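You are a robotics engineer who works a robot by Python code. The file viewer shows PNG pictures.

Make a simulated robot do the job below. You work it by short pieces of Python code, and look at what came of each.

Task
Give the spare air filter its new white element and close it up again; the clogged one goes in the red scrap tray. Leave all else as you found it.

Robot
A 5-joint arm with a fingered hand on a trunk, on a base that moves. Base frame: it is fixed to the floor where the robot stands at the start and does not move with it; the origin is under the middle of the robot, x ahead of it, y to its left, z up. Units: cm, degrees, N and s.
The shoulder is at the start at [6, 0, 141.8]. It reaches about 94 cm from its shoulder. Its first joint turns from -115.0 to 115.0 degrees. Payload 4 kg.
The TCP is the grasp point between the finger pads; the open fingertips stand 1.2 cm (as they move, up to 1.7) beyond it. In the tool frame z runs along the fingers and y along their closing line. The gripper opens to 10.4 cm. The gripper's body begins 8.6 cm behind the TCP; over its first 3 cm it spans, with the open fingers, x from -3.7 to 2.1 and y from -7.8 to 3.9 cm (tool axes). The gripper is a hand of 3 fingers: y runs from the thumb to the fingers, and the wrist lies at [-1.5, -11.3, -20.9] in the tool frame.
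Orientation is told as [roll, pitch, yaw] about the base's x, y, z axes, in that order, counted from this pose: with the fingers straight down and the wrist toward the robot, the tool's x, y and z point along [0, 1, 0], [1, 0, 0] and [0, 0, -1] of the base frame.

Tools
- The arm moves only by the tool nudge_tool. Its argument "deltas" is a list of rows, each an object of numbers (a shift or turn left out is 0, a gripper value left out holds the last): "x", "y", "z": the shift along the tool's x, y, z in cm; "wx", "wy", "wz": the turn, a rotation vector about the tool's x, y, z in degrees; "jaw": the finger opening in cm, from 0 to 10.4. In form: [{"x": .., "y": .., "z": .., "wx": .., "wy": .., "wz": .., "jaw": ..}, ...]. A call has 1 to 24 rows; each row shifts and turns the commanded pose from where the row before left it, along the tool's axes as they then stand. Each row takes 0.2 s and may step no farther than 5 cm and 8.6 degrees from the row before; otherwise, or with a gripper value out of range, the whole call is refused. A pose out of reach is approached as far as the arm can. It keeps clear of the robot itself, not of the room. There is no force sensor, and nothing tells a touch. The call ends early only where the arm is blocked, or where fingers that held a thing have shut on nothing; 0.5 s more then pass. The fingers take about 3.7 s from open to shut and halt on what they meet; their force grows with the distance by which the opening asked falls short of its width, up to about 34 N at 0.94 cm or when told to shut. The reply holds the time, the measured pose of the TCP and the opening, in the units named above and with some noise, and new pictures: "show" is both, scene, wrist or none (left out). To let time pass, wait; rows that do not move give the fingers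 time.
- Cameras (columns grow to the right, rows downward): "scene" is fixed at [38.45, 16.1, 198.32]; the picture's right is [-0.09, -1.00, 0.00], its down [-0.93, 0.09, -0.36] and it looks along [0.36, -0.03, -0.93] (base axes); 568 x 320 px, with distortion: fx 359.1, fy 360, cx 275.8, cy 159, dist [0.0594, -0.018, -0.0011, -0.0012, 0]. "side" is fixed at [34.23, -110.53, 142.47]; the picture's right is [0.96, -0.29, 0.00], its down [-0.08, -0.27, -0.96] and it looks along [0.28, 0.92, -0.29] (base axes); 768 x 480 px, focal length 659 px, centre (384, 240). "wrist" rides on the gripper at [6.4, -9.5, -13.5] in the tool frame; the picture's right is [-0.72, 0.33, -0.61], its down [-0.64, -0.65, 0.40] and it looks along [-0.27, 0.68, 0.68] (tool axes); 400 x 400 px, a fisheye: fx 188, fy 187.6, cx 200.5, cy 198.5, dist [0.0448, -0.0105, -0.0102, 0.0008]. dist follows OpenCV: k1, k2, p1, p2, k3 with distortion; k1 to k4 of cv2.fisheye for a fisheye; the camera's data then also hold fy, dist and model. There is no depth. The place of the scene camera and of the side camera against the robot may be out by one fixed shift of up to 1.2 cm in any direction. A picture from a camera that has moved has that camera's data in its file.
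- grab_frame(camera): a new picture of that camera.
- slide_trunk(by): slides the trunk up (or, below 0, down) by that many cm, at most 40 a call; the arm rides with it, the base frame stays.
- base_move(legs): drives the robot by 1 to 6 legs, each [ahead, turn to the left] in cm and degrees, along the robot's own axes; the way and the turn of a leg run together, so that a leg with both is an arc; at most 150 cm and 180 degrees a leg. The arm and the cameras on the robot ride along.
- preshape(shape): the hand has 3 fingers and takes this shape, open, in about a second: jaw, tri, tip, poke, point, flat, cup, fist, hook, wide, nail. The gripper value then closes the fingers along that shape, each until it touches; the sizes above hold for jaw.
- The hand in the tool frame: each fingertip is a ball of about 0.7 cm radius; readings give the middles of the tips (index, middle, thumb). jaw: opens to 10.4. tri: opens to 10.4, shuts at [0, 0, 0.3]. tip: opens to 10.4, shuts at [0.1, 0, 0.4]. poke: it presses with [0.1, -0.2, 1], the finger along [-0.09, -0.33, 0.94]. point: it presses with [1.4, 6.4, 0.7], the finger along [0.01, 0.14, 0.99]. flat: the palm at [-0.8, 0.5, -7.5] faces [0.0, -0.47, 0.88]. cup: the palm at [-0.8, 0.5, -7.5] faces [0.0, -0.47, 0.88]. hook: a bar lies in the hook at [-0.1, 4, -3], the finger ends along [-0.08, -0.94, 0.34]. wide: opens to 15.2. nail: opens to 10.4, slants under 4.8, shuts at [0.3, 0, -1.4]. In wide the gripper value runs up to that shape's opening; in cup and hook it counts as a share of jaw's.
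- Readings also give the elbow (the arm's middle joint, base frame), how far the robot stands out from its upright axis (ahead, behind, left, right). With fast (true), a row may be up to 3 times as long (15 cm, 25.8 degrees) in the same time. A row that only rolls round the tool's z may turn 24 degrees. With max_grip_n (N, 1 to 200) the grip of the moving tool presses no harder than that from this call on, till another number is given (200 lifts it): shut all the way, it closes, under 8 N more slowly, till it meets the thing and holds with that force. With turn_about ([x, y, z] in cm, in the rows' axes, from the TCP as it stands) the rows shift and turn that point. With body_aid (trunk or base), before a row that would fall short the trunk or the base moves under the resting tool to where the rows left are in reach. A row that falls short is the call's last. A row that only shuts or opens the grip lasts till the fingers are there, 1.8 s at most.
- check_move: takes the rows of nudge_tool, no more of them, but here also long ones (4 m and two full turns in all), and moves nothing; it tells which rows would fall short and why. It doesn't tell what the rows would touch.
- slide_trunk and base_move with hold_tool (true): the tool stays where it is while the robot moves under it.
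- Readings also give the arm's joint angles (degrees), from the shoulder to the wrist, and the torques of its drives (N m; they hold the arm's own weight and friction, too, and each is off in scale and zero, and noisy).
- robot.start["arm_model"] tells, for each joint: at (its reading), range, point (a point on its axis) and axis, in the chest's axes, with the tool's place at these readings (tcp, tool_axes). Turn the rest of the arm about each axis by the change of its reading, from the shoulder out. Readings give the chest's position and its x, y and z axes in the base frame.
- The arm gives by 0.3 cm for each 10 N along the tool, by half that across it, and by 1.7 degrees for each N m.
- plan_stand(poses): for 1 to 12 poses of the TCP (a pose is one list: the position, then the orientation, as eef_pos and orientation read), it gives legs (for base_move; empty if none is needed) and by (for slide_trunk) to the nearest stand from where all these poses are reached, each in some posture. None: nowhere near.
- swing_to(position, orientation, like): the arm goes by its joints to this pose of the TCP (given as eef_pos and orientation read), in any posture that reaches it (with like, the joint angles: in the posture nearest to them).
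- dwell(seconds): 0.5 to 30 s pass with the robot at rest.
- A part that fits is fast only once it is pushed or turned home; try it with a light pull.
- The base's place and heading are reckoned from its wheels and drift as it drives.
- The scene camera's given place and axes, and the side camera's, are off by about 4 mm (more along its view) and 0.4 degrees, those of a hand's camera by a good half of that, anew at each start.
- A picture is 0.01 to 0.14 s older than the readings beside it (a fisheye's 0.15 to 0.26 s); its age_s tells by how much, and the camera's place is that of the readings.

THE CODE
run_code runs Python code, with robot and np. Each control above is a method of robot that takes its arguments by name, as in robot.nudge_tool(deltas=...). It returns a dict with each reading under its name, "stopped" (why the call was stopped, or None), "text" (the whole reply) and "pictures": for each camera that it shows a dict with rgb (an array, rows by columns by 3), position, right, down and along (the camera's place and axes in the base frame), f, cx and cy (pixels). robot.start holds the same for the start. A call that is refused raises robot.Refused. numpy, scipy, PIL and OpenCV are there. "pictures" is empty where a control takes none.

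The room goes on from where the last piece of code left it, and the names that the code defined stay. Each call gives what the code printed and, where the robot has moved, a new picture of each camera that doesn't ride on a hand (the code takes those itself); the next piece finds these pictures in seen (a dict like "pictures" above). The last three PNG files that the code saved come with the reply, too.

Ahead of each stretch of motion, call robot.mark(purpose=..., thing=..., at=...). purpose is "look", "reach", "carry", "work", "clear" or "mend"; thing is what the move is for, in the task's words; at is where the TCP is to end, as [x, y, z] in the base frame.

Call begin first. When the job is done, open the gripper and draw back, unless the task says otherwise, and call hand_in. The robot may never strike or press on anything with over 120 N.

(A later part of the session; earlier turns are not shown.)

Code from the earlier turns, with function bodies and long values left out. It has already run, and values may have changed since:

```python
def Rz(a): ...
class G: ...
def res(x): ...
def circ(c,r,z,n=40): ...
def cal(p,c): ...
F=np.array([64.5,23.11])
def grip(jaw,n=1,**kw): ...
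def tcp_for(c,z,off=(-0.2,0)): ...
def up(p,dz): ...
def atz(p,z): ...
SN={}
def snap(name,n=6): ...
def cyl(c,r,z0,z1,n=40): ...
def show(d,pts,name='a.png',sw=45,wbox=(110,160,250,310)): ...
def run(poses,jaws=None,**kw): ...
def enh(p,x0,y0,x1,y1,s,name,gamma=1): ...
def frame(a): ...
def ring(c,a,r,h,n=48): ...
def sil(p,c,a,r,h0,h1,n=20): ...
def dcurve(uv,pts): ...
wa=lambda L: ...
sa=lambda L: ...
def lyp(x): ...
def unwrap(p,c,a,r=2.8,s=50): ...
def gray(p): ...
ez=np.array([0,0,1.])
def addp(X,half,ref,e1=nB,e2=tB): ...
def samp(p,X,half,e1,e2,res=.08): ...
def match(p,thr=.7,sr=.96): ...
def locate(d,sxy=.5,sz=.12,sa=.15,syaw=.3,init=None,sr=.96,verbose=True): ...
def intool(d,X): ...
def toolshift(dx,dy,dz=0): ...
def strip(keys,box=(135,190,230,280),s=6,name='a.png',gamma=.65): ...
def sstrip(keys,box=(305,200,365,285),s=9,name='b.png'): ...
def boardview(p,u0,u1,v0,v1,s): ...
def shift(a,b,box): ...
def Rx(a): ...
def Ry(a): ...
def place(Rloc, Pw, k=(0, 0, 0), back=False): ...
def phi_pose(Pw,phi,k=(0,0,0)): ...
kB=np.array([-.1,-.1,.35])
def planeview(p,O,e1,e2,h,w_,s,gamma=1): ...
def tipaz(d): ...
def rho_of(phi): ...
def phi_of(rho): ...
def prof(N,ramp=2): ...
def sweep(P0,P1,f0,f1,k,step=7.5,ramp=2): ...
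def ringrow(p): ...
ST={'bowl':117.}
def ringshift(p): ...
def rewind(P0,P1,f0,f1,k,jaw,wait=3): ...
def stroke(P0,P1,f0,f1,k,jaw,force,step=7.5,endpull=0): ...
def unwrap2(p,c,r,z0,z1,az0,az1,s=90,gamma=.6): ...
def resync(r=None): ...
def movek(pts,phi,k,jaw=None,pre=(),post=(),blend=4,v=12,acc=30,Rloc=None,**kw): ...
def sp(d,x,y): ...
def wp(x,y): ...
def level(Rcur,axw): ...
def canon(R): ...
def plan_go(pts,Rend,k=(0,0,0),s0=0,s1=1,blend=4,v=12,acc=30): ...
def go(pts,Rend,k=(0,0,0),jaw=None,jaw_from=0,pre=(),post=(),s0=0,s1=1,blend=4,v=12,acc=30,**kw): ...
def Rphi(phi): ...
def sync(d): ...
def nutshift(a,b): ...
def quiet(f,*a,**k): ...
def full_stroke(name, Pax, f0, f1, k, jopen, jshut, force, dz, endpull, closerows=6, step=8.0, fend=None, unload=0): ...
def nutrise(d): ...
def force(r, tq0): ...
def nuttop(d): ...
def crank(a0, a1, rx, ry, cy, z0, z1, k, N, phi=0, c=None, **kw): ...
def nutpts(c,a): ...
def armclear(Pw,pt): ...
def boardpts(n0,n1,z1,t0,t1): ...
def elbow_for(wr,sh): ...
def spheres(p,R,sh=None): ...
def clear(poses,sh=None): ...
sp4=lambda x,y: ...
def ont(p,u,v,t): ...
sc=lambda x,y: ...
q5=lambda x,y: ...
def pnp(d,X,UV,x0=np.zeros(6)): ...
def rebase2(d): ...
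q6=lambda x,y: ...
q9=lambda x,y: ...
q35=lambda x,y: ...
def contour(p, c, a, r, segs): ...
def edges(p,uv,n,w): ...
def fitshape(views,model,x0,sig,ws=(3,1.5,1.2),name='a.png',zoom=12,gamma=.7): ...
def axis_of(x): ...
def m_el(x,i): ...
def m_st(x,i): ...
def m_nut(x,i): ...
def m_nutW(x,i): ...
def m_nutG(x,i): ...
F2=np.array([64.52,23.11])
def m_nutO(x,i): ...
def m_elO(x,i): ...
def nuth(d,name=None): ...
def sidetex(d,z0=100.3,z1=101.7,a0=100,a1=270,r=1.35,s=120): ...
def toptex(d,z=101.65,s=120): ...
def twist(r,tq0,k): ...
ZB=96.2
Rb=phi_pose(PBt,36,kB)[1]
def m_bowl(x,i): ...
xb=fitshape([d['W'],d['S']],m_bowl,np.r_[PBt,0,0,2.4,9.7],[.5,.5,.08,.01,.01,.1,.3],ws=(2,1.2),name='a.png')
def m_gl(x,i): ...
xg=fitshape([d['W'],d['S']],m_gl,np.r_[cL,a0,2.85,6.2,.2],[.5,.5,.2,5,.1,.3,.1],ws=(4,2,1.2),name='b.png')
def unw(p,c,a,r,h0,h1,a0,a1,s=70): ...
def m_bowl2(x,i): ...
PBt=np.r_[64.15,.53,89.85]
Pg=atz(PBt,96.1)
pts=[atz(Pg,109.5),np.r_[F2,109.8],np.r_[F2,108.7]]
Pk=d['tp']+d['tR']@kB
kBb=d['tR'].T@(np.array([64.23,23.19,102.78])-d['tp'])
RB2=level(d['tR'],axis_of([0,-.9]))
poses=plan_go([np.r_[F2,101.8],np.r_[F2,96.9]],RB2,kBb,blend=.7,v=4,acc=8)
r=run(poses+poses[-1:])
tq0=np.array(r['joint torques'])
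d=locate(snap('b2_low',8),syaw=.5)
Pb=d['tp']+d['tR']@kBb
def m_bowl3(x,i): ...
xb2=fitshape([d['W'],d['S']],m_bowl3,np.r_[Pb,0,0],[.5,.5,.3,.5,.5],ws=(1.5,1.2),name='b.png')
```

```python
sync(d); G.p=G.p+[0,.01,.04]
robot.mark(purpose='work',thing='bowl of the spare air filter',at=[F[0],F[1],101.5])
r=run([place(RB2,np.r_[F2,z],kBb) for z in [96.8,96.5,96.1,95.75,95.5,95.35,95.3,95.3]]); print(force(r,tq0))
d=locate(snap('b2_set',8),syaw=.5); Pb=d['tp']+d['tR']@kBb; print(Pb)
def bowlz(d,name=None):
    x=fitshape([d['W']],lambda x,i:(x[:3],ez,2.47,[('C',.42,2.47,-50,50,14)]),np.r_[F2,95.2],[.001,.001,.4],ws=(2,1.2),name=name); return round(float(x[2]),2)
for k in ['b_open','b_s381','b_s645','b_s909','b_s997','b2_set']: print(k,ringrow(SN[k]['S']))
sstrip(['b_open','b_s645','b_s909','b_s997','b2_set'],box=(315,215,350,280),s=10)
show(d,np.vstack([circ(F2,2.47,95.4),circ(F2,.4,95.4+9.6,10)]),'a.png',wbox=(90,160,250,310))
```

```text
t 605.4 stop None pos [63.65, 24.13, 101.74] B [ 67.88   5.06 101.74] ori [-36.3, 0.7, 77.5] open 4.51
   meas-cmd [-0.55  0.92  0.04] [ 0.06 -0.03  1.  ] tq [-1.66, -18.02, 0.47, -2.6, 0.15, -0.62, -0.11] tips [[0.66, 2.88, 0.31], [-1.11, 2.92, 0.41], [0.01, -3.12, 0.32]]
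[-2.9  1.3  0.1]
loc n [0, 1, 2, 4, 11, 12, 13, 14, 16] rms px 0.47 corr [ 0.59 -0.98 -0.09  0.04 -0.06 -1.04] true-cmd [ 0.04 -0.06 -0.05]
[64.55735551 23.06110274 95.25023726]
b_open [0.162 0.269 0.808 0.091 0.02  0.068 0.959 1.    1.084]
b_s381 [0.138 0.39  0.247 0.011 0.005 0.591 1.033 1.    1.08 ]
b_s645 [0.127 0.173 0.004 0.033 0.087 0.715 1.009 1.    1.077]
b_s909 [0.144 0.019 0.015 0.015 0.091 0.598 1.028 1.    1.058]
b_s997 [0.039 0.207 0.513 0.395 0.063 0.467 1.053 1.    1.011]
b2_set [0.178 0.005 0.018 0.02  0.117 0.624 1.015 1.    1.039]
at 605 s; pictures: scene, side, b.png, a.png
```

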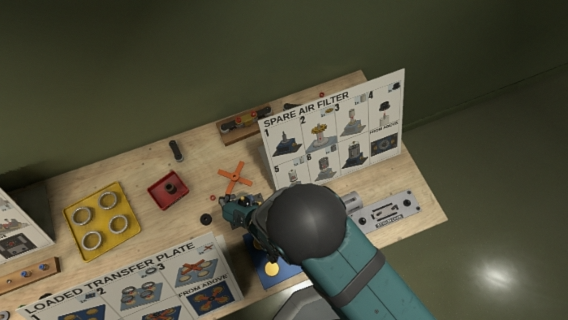

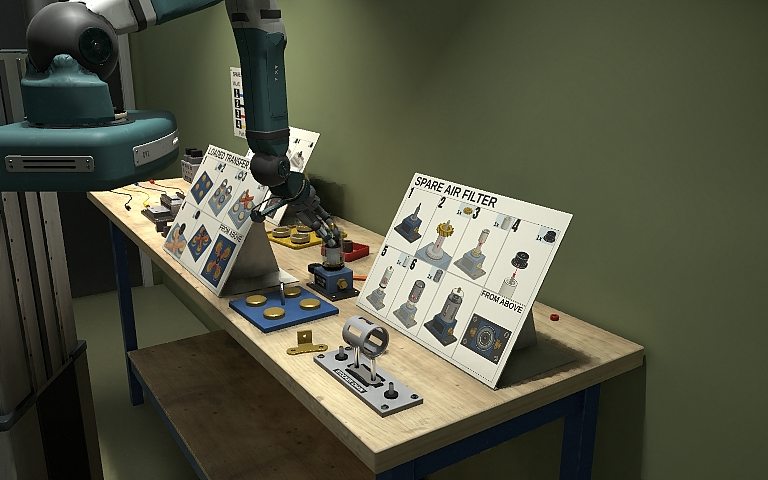

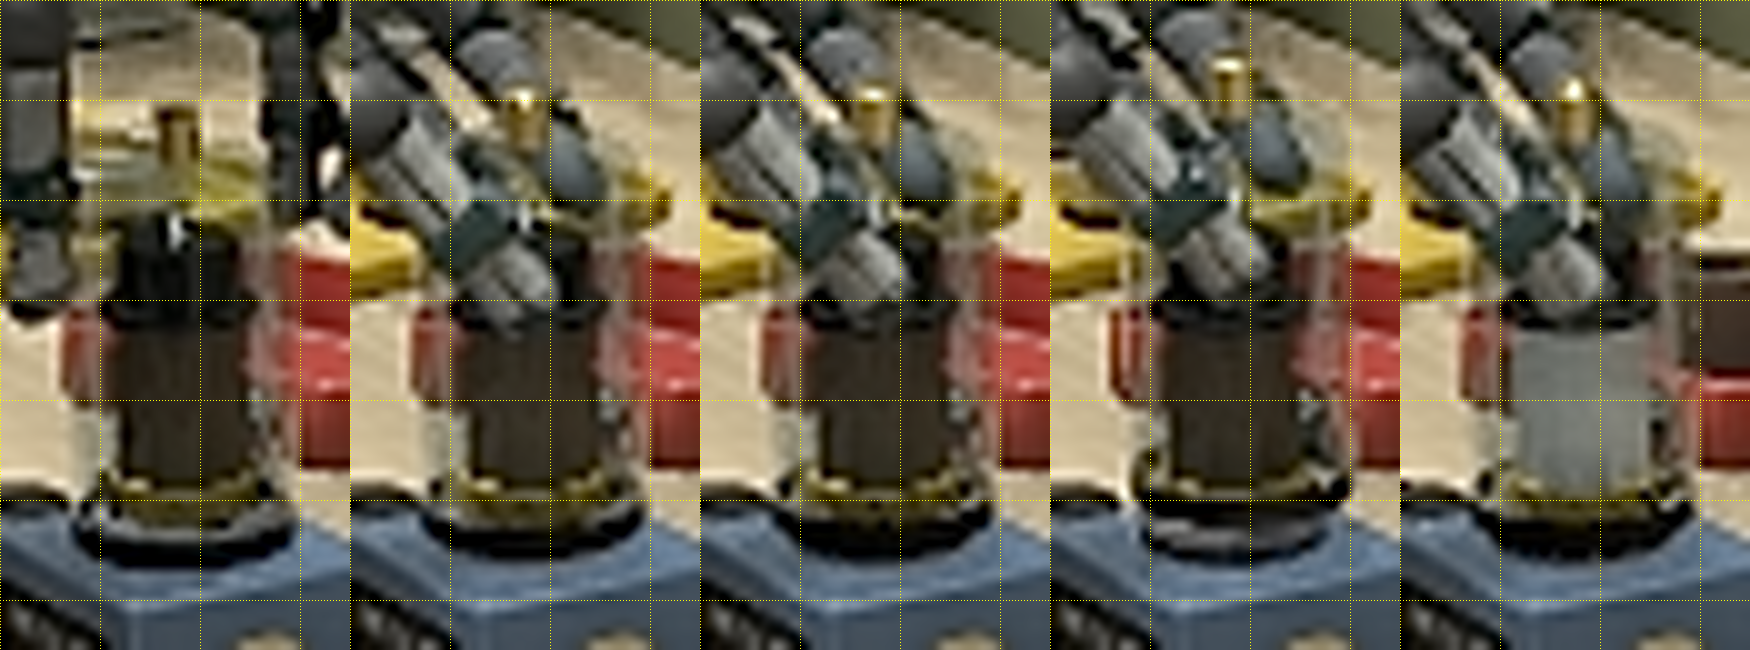

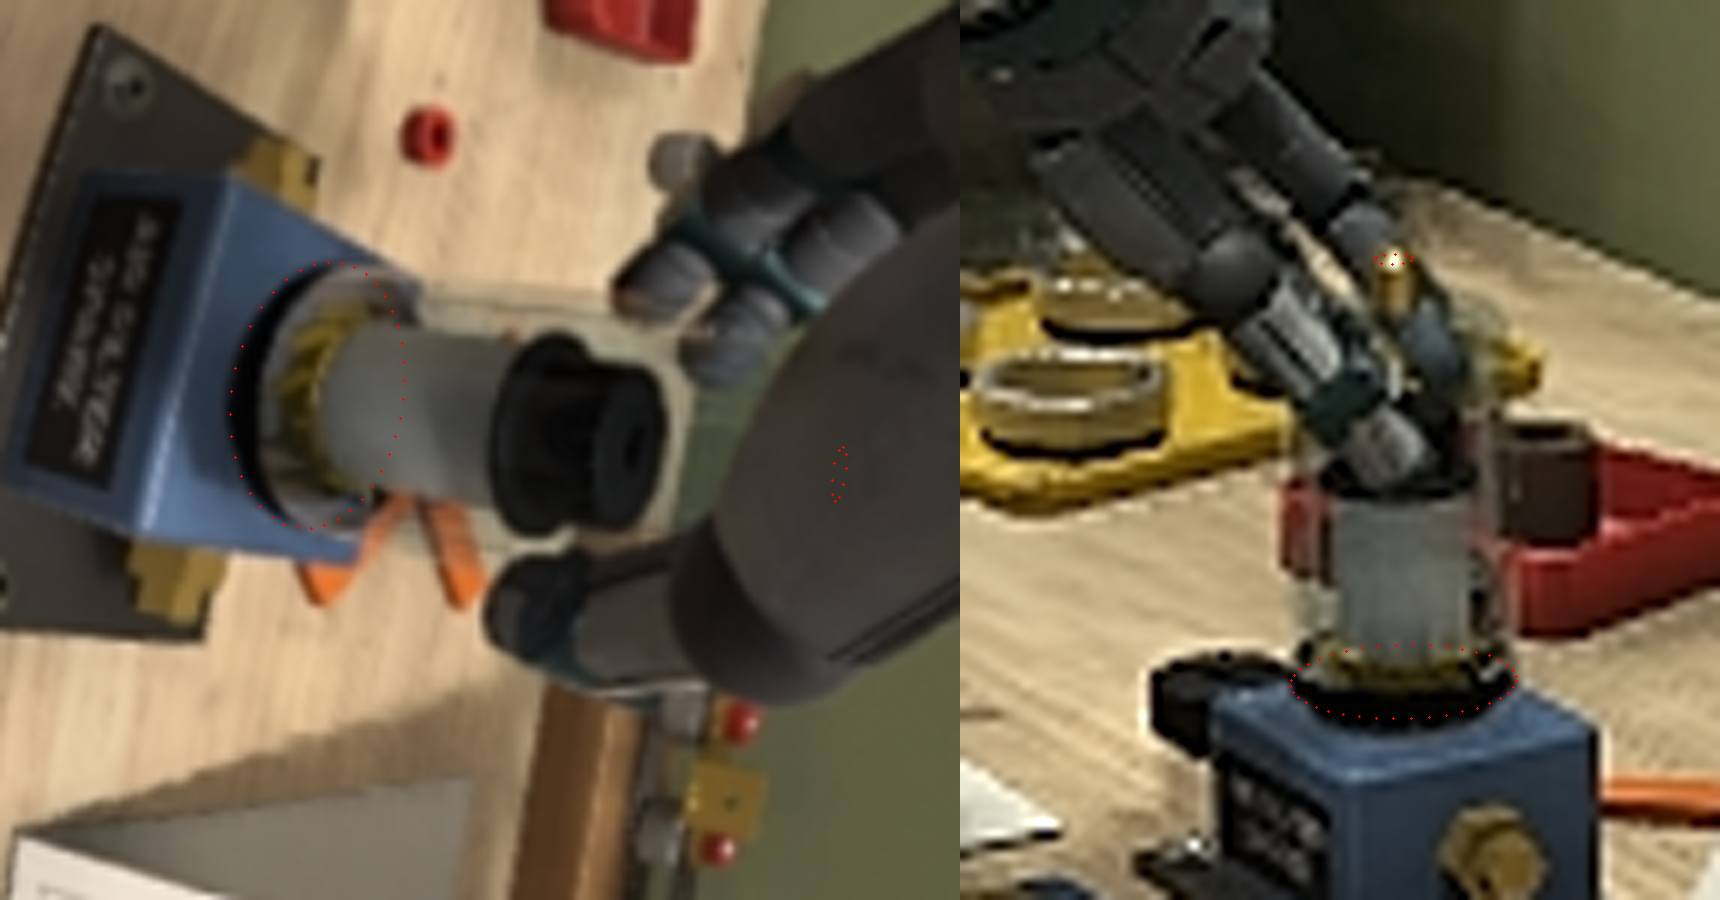

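```python
Pk=G.p+G.R@kB; print(Pk)
poses=sweep(up(Pk,-.08),np.r_[F2,Pk[2]-.2],36.3,-38,kB,step=7.0); N=len(poses)
r=run(poses+poses[-1:],[3.6]*(N+1),max_grip_n=8); ST['bowl2']=86
d=locate(snap('b2_s86'),syaw=.5); print(tipaz(d),ringrow(d['S']))
sstrip(['b_open','b2_set','b2_s86'],box=(315,215,350,280),s=10)
show(d,np.vstack([circ(F2,2.47,95.4),circ(F2,.4,95.4+9.6,10)]),'a.png',wbox=(110,160,270,310))
```

```text
[ 64.45533555  23.04538729 101.47728208]
t 609.3 stop None pos [63.89, 23.73, 101.5] B [ 68.     4.61 101.5 ] ori [37.4, 0.3, -6.6] open 4.33
   meas-cmd [-0.71  0.77 -0.11] [-0.6   0.3   1.26] tq [-0.35, -19.77, 0.72, -4.76, 0.13, -1.76, -0.1] tips [[0.47, 2.81, 0.42], [-1.09, 2.79, 0.35], [0.01, -3.12, 0.32]]
loc n [0, 1, 3, 4, 8, 11, 12, 13, 15, 16] rms px 0.33 corr [ 0.53 -0.9  -0.1  -0.21  0.07 -0.06] true-cmd [-0.18 -0.13 -0.21]
(array([  0.4, -25.7, 174.9]), array([2.78, 2.89, 3.17]), array([101.34, 100.45, 101.17])) [0.414 0.055 0.005 0.009 0.176 1.271 0.963 1.    1.255]
at 609 s; pictures: scene, side, b.png, a.png
```

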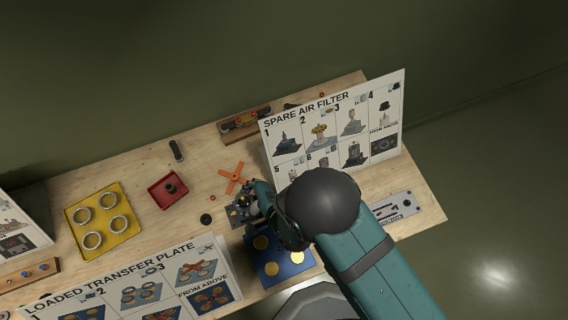

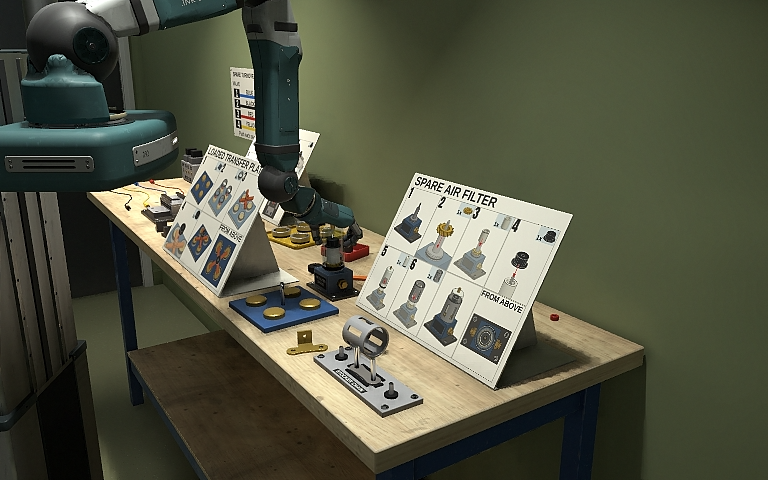

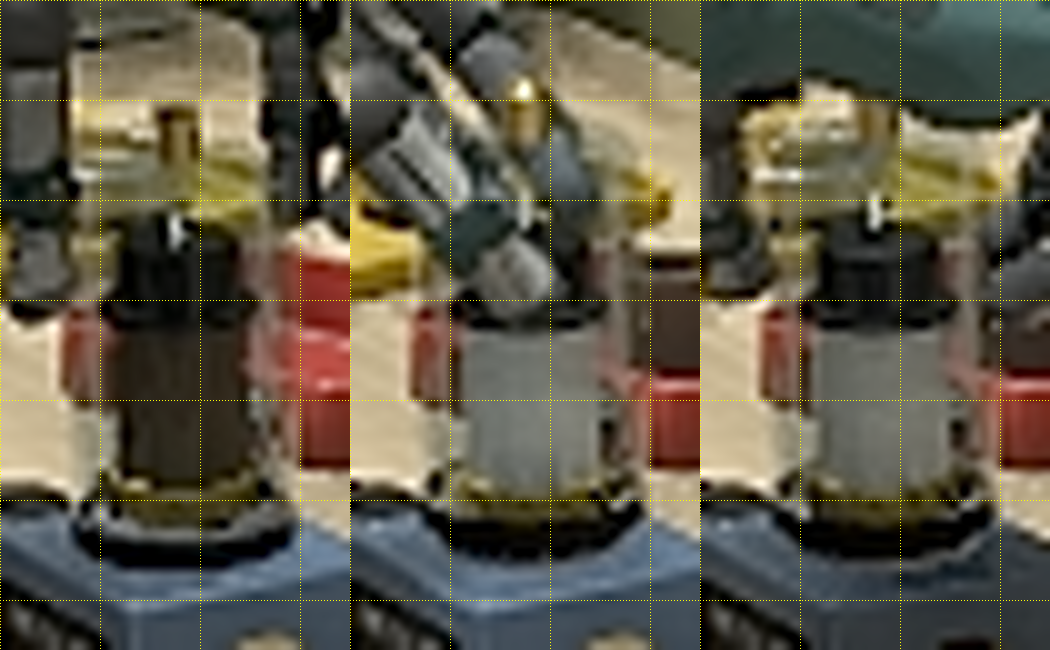

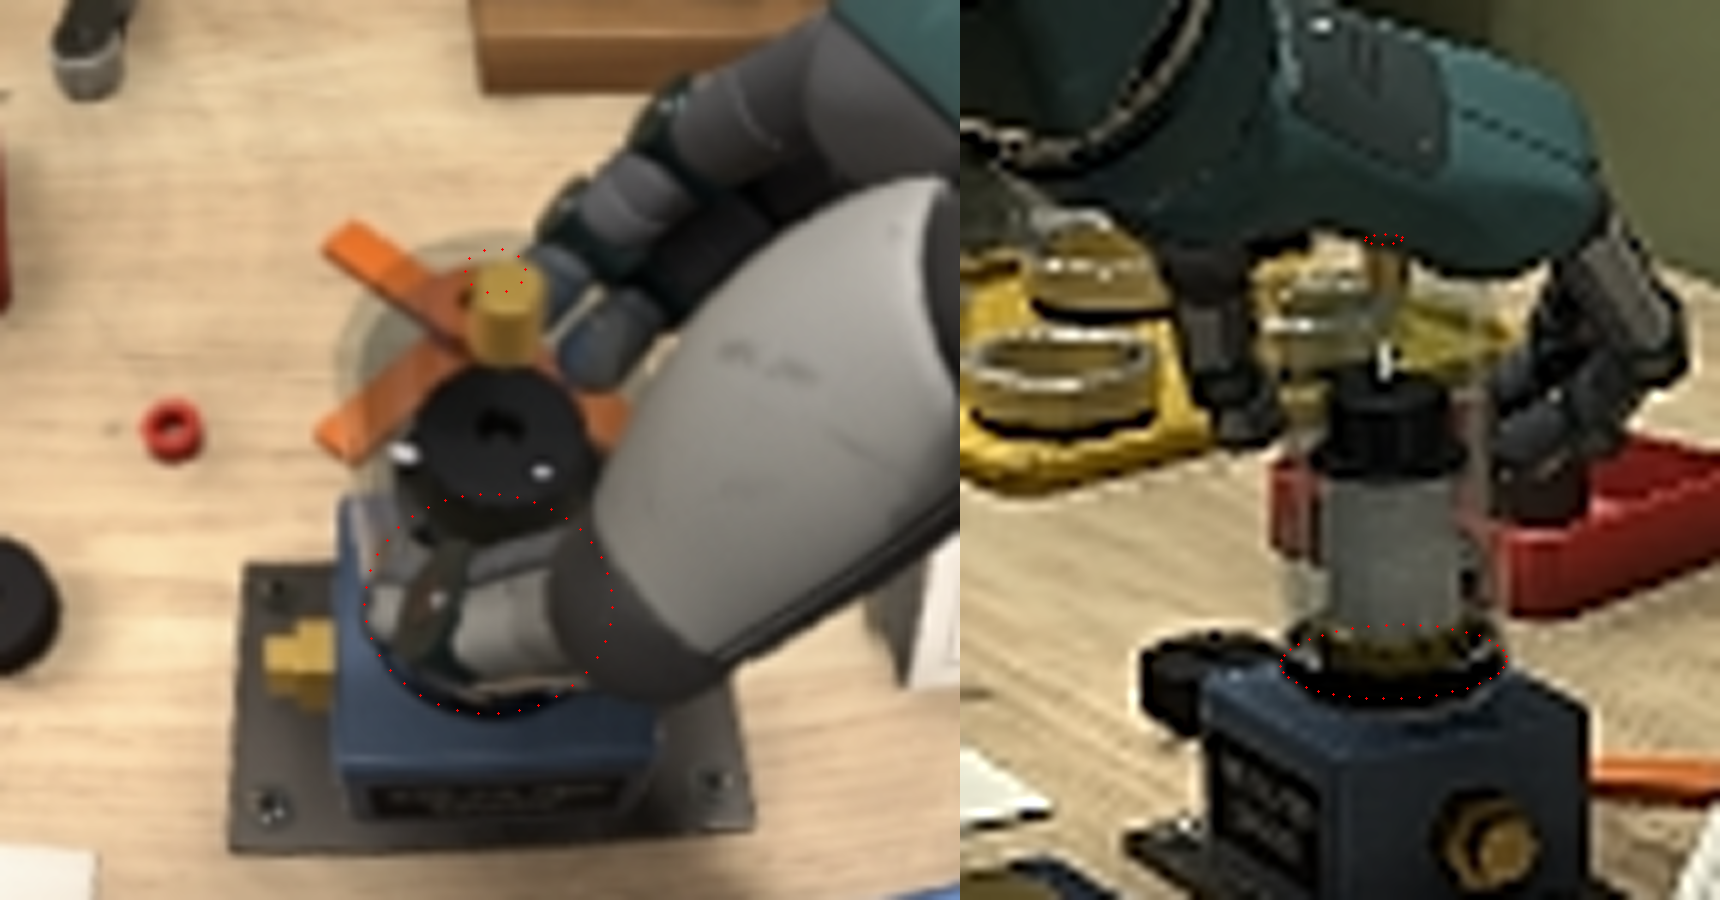

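```python
def bowlz(d,name=None):
    x=fitshape([d['W']],lambda x,i:(x[:3],ez,2.47,[('C',.42,2.47,-50,50,14)]),np.r_[F2,95.3],[.001,.001,.4],ws=(2,1.2),name=name); 
    f=d['S']['f32'][219:230,331:334].mean((1,2)); w=np.clip(f-f.max()*.75,0,None)
    return round(float(x[2]),2),round(float((w*np.arange(219,230)).sum()/w.sum()),2)
ZG=101.4
for i in range(4):
    ST['bowl2']+=88; nm='b2_s%d'%ST['bowl2']; ZG-=.045
    r,d=full_stroke(nm,np.r_[F2,ZG],38,-38,kB,6.0,3.6,10,-.2,0)
    print('   z',bowlz(SN[nm+'o']),ringrow(SN[nm+'o']['S']))
print([(k,bowlz(SN[k])) for k in ['b2_set','b_s909','b_s645','b_s381'] if 'tp' in SN[k]])
sstrip(['b2_set','b2_s174o',nm+'o','b_s645','g_fell2'],box=(315,215,350,280),s=10)
```

```text
b2_s174 t 618.9 err [-0.15  0.12 -0.19] tips0 [0.66, 2.65, 0.46] [0.06, -3.2, 0.35] tips1 [[0.66, 2.65, 0.46], [-1.11, 2.7, 0.32], [0.13, -3.06, 0.39]] tq [-0.1, -20.53, 0.41, -4.76, 0.13, -1.92, -0.04] z [101.42 100.45 101.17] ori err [-0.6  0.3  1.2] None
   z (95.48, 224.0) [0.225 0.034 0.003 0.005 0.081 0.6   0.965 1.    1.17 ]
b2_s262 t 628.4 err [ 0.12 -0.02 -0.1 ] tips0 [0.6, 2.72, 0.41] [-0.07, -3.15, 0.32] tips1 [[0.6, 2.72, 0.41], [-1.19, 2.59, 0.34], [0.01, -3.27, 0.34]] tq [-1.54, -20.07, 0.6, -2.66, 0.14, -1.26, -0.03] z [101.51 100.49 101.19] ori err [-0.6 -0.2  1.4] None
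   z (95.51, 224.0) [0.227 0.122 0.003 0.006 0.097 0.655 0.97  1.    1.206]
b2_s350 t 638.5 err [-0.06  0.1   0.05] tips0 [0.59, 2.86, 0.35] [-0.05, -3.02, 0.27] tips1 [[0.59, 2.86, 0.35], [-1.1, 2.76, 0.42], [0.03, -3.16, 0.27]] tq [-0.21, -19.63, 0.54, -4.24, 0.17, -1.69, -0.08] z [101.43 100.35 101.19] ori err [-0.6  0.3  1.3] None
   z (95.47, 224.0) [0.213 0.195 0.    0.014 0.094 0.71  0.967 1.    1.213]
b2_s438 t 648.7 err [-0.04  0.03  0.06] tips0 [0.58, 2.83, 0.38] [0.02, -2.96, 0.31] tips1 [[0.58, 2.83, 0.38], [-1.11, 2.69, 0.32], [0.02, -2.96, 0.31]] tq [-0.27, -19.48, 0.44, -4.83, 0.13, -1.66, -0.07] z [101.25 100.28 101.02] ori err [-0.5  0.5  0.9] None
   z (95.46, 224.0) [0.228 0.285 0.    0.015 0.087 0.774 0.948 1.    1.223]
[('b2_set', (95.0, 223.71)), ('b_s909', (95.54, 224.0)), ('b_s645', (95.43, 224.0)), ('b_s381', (95.39, 225.0))]
at 649 s; pictures: scene, side, b.png
```

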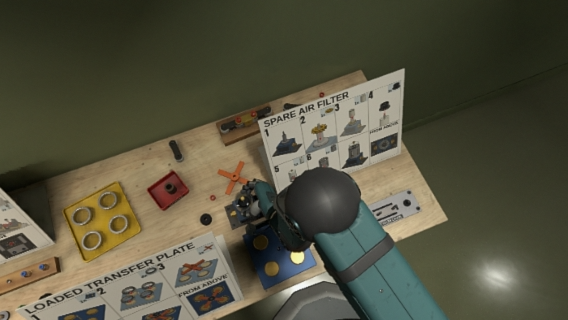

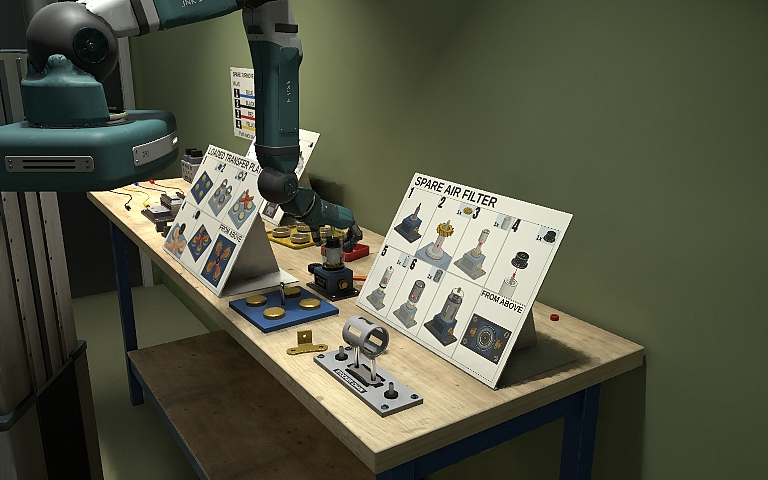

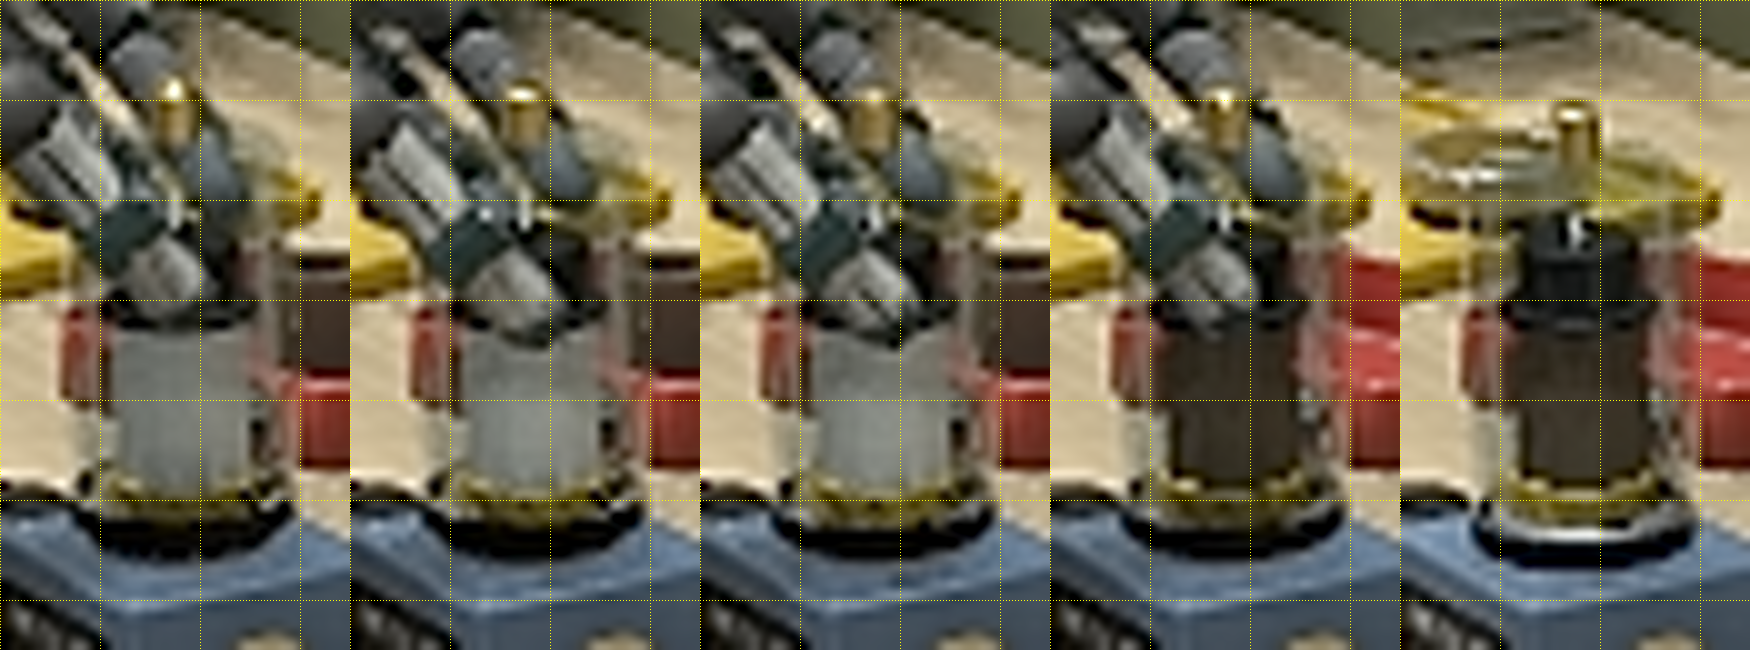

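```python
for i in range(7):
    ST['bowl2']+=88; nm='b2_s%d'%ST['bowl2']; ZG=max(ZG-.03,101.15)
    r,d=full_stroke(nm,np.r_[F2,ZG],38,-38,kB,6.0,3.6,11,-.22,0)
    print('   z',bowlz(SN[nm+'o']),ringrow(SN[nm+'o']['S']),tipaz(d)[0])
    tp_=np.array(r['fingertips'])
    if abs(tp_[2,0]-.03)>.22 or abs(r['joint torques'][0]+.5)>2.2 or abs(r['joint torques'][6]+.08)>.2: print('resists'); break
sstrip(['b2_s438o',nm+'o',nm,'g_fell2'],box=(315,215,350,280),s=11)
show(d,np.vstack([circ(F2,2.47,95.0),circ(F2,.4,95.0+9.6,10)]),'a.png',wbox=(110,160,270,310))
```

```text
b2_s526 t 658.7 err [-0.02 -0.17 -0.11] tips0 [0.57, 2.66, 0.32] [-0.06, -3.09, 0.32] tips1 [[0.59, 2.54, 0.38], [-1.08, 2.66, 0.35], [0.01, -3.19, 0.27]] tq [-1.05, -20.32, 0.44, -3.75, 0.13, -1.59, 0.01] z [101.44 100.44 101.19] ori err [-0.4  0.3  1. ] None
   z (95.43, 224.86) [0.298 0.571 0.148 0.002 0.099 0.88  0.925 1.    1.337] [  1.8 -25.7 174.1]
b2_s614 t 669.1 err [-0.04  0.04  0.02] tips0 [0.65, 2.8, 0.36] [-0.01, -3.04, 0.3] tips1 [[0.59, 2.69, 0.41], [-1.06, 2.71, 0.25], [-0.01, -3.04, 0.3]] tq [-0.32, -21.02, 0.28, -5.67, 0.12, -1.83, -0.03] z [101.29 100.42 101.05] ori err [-0.7  0.4  1.1] None
   z (95.41, 225.0) [0.226 0.396 0.289 0.01  0.02  0.694 0.966 1.    1.199] [  1.6 -27.6 175. ]
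b2_s702 t 679.7 err [-0.01 -0.08 -0.03] tips0 [0.62, 2.7, 0.33] [0.01, -3.15, 0.42] tips1 [[0.62, 2.7, 0.33], [-1.12, 2.7, 0.33], [0.01, -3.15, 0.42]] tq [-0.71, -20.53, 0.61, -5.28, 0.14, -1.94, 0.02] z [101.4  100.33 100.96] ori err [-0.2  0.1  1. ] None
   z (95.4, 225.0) [0.274 0.368 0.329 0.016 0.001 0.587 0.934 1.    1.246] [  1.4 -26.9 172.3]
b2_s790 t 689.3 err [-0.14  0.08  0.12] tips0 [0.6, 2.81, 0.4] [-0.02, -3.02, 0.37] tips1 [[0.59, 2.61, 0.35], [-1.17, 2.78, 0.34], [-0.01, -3.04, 0.29]] tq [1.17, -21.62, 0.32, -5.21, 0.13, -2.19, 0.0] z [101.29 100.23 100.97] ori err [-0.5 -0.   1.3] None
   z (95.39, 225.0) [0.214 0.299 0.754 0.004 0.005 0.417 0.996 1.    1.188] [ -0.1 -28.8 176.1]
b2_s878 t 698.8 err [ 0.05 -0.06 -0.11] tips0 [0.67, 2.76, 0.34] [-0.02, -3.07, 0.25] tips1 [[0.6, 2.64, 0.42], [-1.11, 2.74, 0.27], [0.02, -3.15, 0.28]] tq [0.24, -20.88, 0.27, -4.93, 0.15, -1.96, 0.0] z [101.17 100.26 100.98] ori err [-0.7  0.4  1.3] None
   z (95.39, 225.0) [0.239 0.468 1.004 0.    0.018 0.269 0.996 1.    1.244] [  1.9 -27.6 175.9]
b2_s966 t 708.8 err [ 0.13 -0.01  0.04] tips0 [0.6, 2.68, 0.34] [0.03, -3.15, 0.33] tips1 [[0.6, 2.68, 0.34], [-1.06, 2.81, 0.32], [-0.21, -2.95, 0.33]] tq [-2.16, -17.71, 0.51, -2.58, 0.15, -0.86, 0.01] z [101.46 100.46 100.98] ori err [-0.4  0.1  1.6] None
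   z (95.46, 225.58) [0.227 0.28  0.902 0.034 0.015 0.125 0.989 1.    1.193] [  5.3 -22.1 174.1]
resists
at 709 s; pictures: scene, side, b.png, a.png
```

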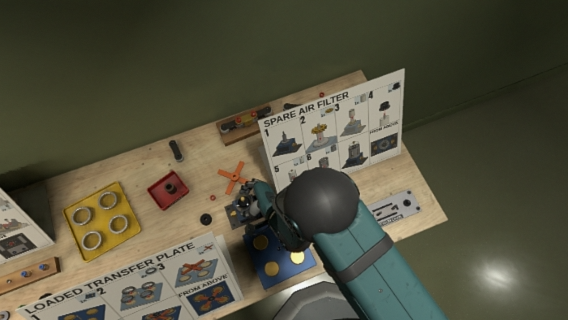

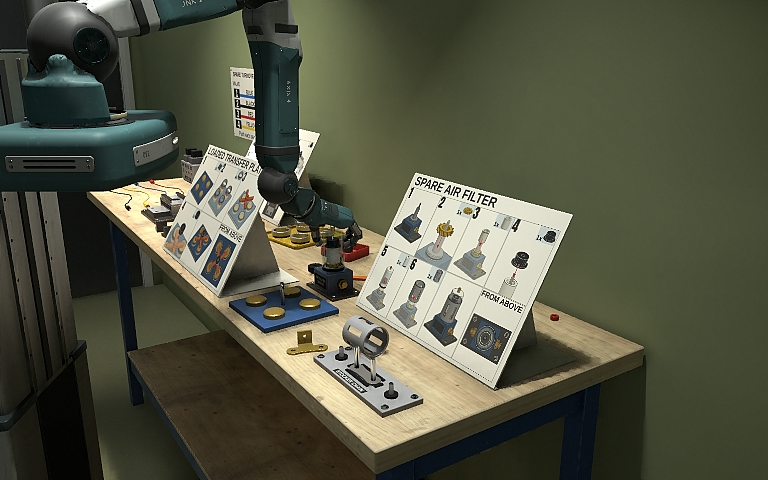

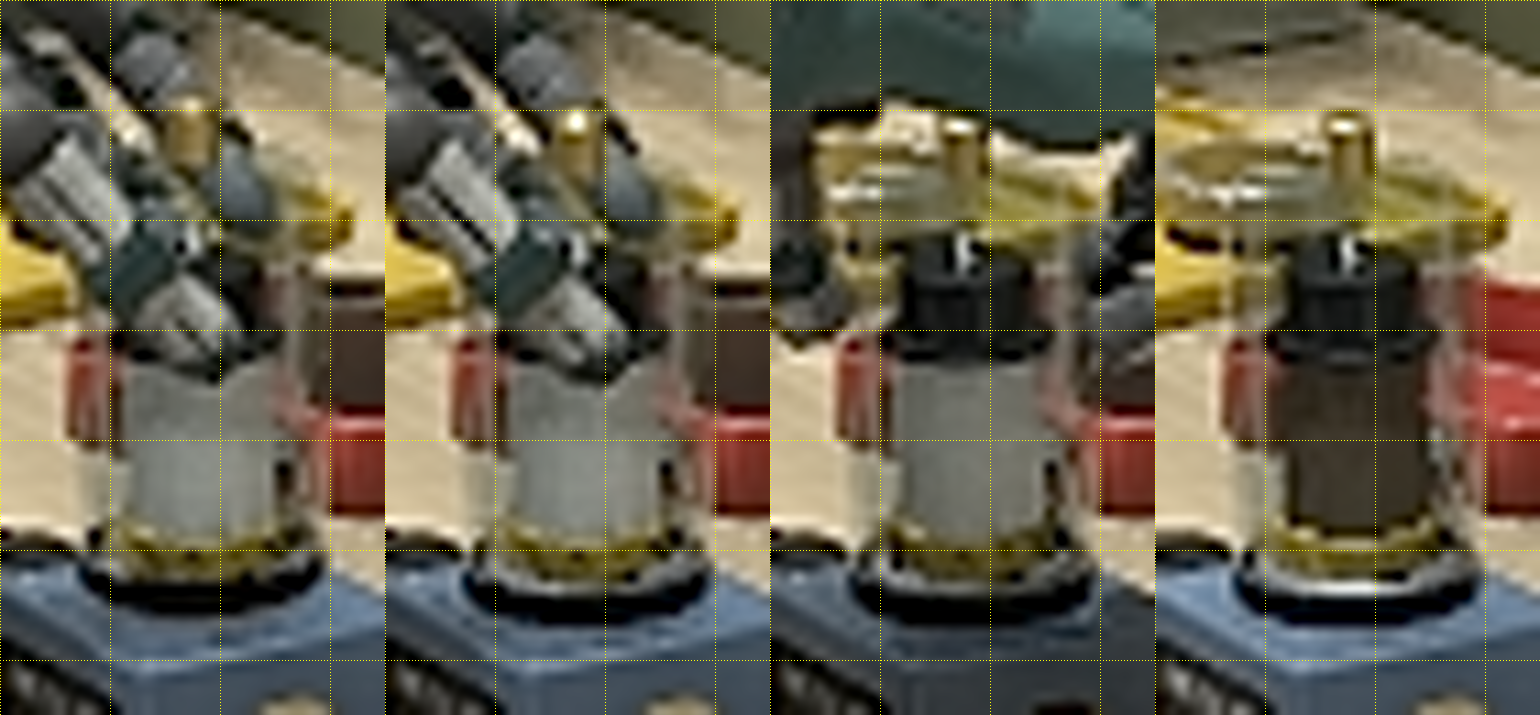

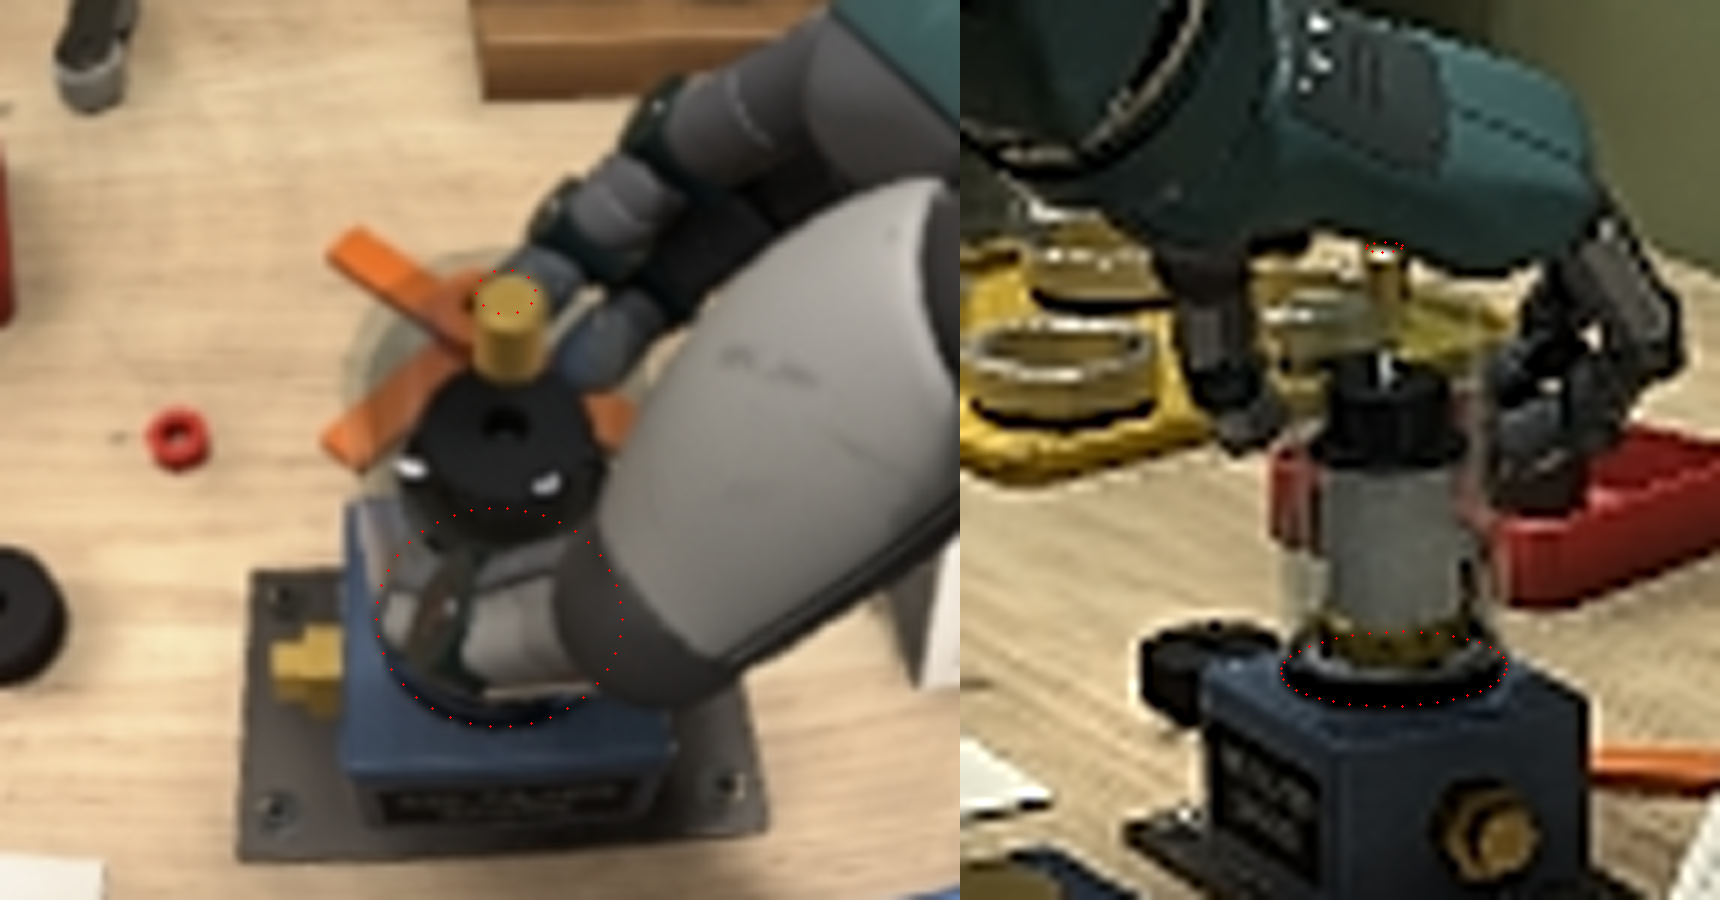

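```python
r,d=full_stroke('b2_snug',np.r_[F2,101.2],13,-38,kB,6.0,3.6,20,0,0,fend=-9,step=5)
tq0=np.array(SN['b2_snugo']['r']['joint torques']); print(tq0,twist(r,tq0,kB),tipaz(SN['b2_snugo'])[0],tipaz(d)[0])
for k in ['b_open','b_grip','b2_snugo','b2_snug']: print(k,ringrow(SN[k]['S']))
for k in ['b_tw1','b_tw2','b_tw3','b_tw4','b_tw5']: print(k,SN[k]['r']['orientation'],SN[k]['r']['fingertips'],SN[k]['r']['joint torques'])
strip(['b2_snugo','b2_snug'],box=(125,180,245,290),s=7,name='a.png',gamma=.6)
```

```text
b2_snug t 716.6 err [-0.27 -0.06  0.18] tips0 [0.64, 2.69, 0.32] [-0.04, -3.17, 0.28] tips1 [[0.61, 2.53, 0.49], [-1.22, 2.61, 0.32], [-0.38, -3.03, 0.31]] tq [-1.9, -20.55, 0.32, -6.74, 0.13, -1.72, 0.3] z [101.13 101.03 101.17] ori err [-0.4  0.1  2. ] None
[ -0.68 -18.37   0.54  -3.67   0.13  -0.78  -0.2 ] (array([-2.5, -4.7, -0.2]), -0.17, np.float64(0.5)) [  65.6   39.5 -132.9] [  41.6    2.7 -155.4]
b_open [0.162 0.269 0.808 0.091 0.02  0.068 0.959 1.    1.084]
b_grip [0.179 0.283 0.851 0.096 0.023 0.058 0.98  1.    1.096]
b2_snugo [0.177 0.306 1.405 0.066 0.041 0.079 1.001 1.    1.02 ]
b2_snug [0.219 0.373 0.968 0.092 0.013 0.053 1.015 1.    1.119]
b_tw1 [-5.3, 0.1, 42.0] [[0.63, 2.63, 0.35], [-1.25, 2.37, 0.37], [0.61, -3.03, 0.43]] [-1.28, -29.63, 0.28, -8.62, 0.09, -3.72, -0.27]
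b_tw2 [-6.6, 0.1, 44.0] [[0.55, 2.53, 0.39], [-1.25, 2.37, 0.53], [0.58, -2.9, 0.46]] [-0.5, -24.79, 0.42, -7.8, 0.14, -2.94, -0.48]
b_tw3 [-11.6, 0.0, 51.0] [[0.68, 2.65, 0.35], [-1.24, 2.53, 0.45], [0.38, -3.0, 0.31]] [0.48, -24.23, 0.49, -7.67, 0.14, -2.86, -0.63]
b_tw4 [-29.6, -0.7, 71.4] [[0.69, 2.42, 0.39], [-1.15, 2.53, 0.52], [-0.3, -3.23, 0.31]] [-1.47, -24.46, 0.33, -7.87, 0.14, -3.35, -0.65]
b_tw5 [-29.4, -0.2, 71.4] [[0.69, 2.42, 0.39], [-1.15, 2.53, 0.52], [-0.09, -3.18, 0.28]] [-0.98, -28.46, 0.45, -7.66, 0.1, -3.91, -0.59]
at 717 s; pictures: scene, side, a.png
```

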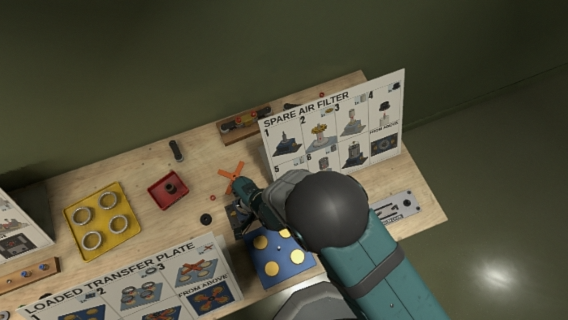

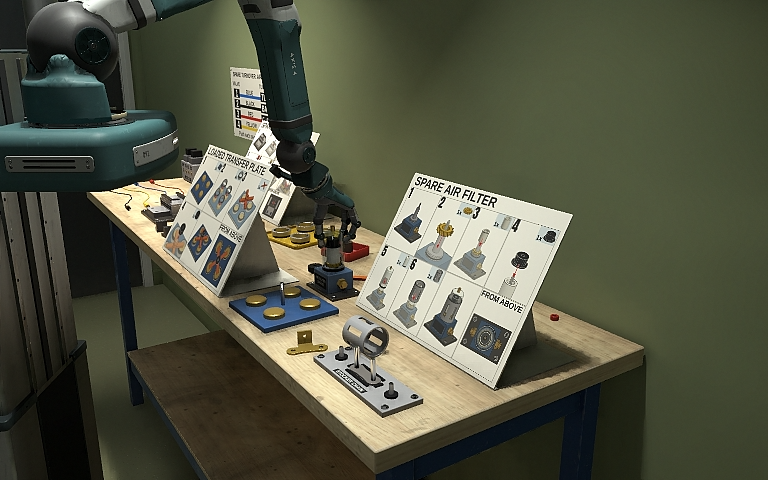

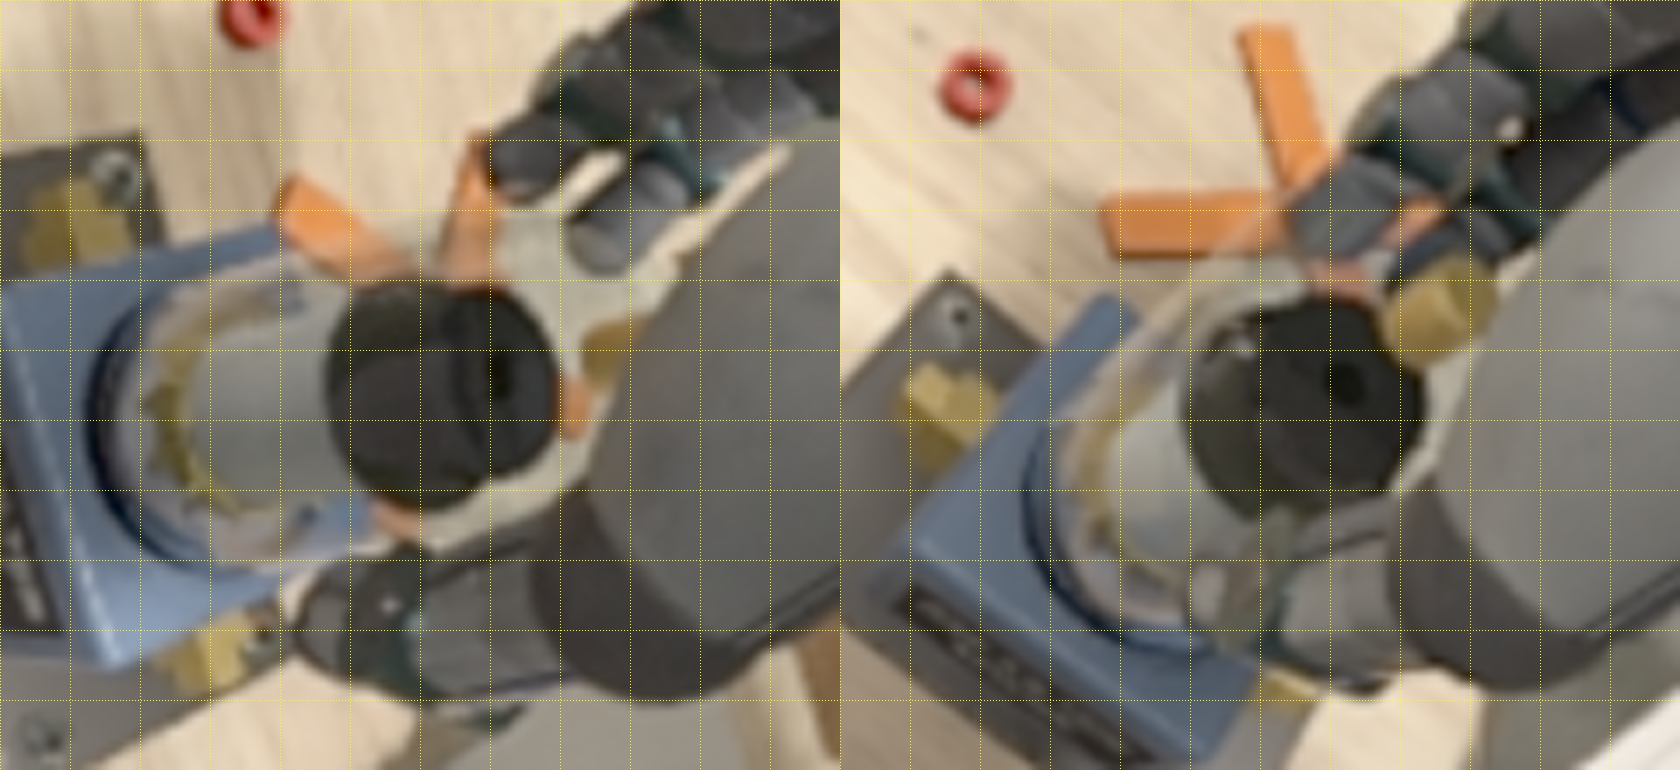

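```python
Pk=G.p+G.R@kB
poses=[(G.p,G.R)]*2+sweep(Pk,Pk,-9,-20,kB,step=4)
r=run(poses+poses[-1:],[3.3]*(len(poses)+1),max_grip_n=30); print(twist(r,tq0,kB))
d=locate(snap('b2_snug2'),syaw=.5); print(tipaz(d),ringrow(d['S']))
strip(['b2_snug','b2_snug2'],box=(125,180,245,290),s=7,name='a.png',gamma=.6)
```

```text
t 718.9 stop None pos [63.88, 24.48, 101.59] B [ 68.2    5.33 101.59] ori [19.7, -0.1, 9.6] open 3.8
   meas-cmd [-0.74  1.38  0.03] [-0.3  -0.1   1.87] tq [4.21, -18.75, 0.53, -3.67, 0.14, -0.87, 0.03] tips [[0.63, 2.33, 0.42], [-1.14, 2.63, 0.35], [0.14, -2.97, 0.29]]
(array([ 9.3,  0.3, -1. ]), 0.22, np.float64(0.23))
loc n [0, 1, 3, 4, 8, 11, 12, 13, 14, 15, 16, 17] rms px 0.37 corr [ 0.57 -0.82 -0.05 -0.   -0.05 -0.98] true-cmd [-0.17  0.56 -0.02]
(array([ 37.1,  -0.1, 173.8]), array([2.69, 2.7 , 3.03]), array([101.37, 100.84, 101.31])) [0.293 0.474 1.208 0.143 0.004 0.045 1.007 1.    1.175]
at 719 s; pictures: scene, side, a.png
```

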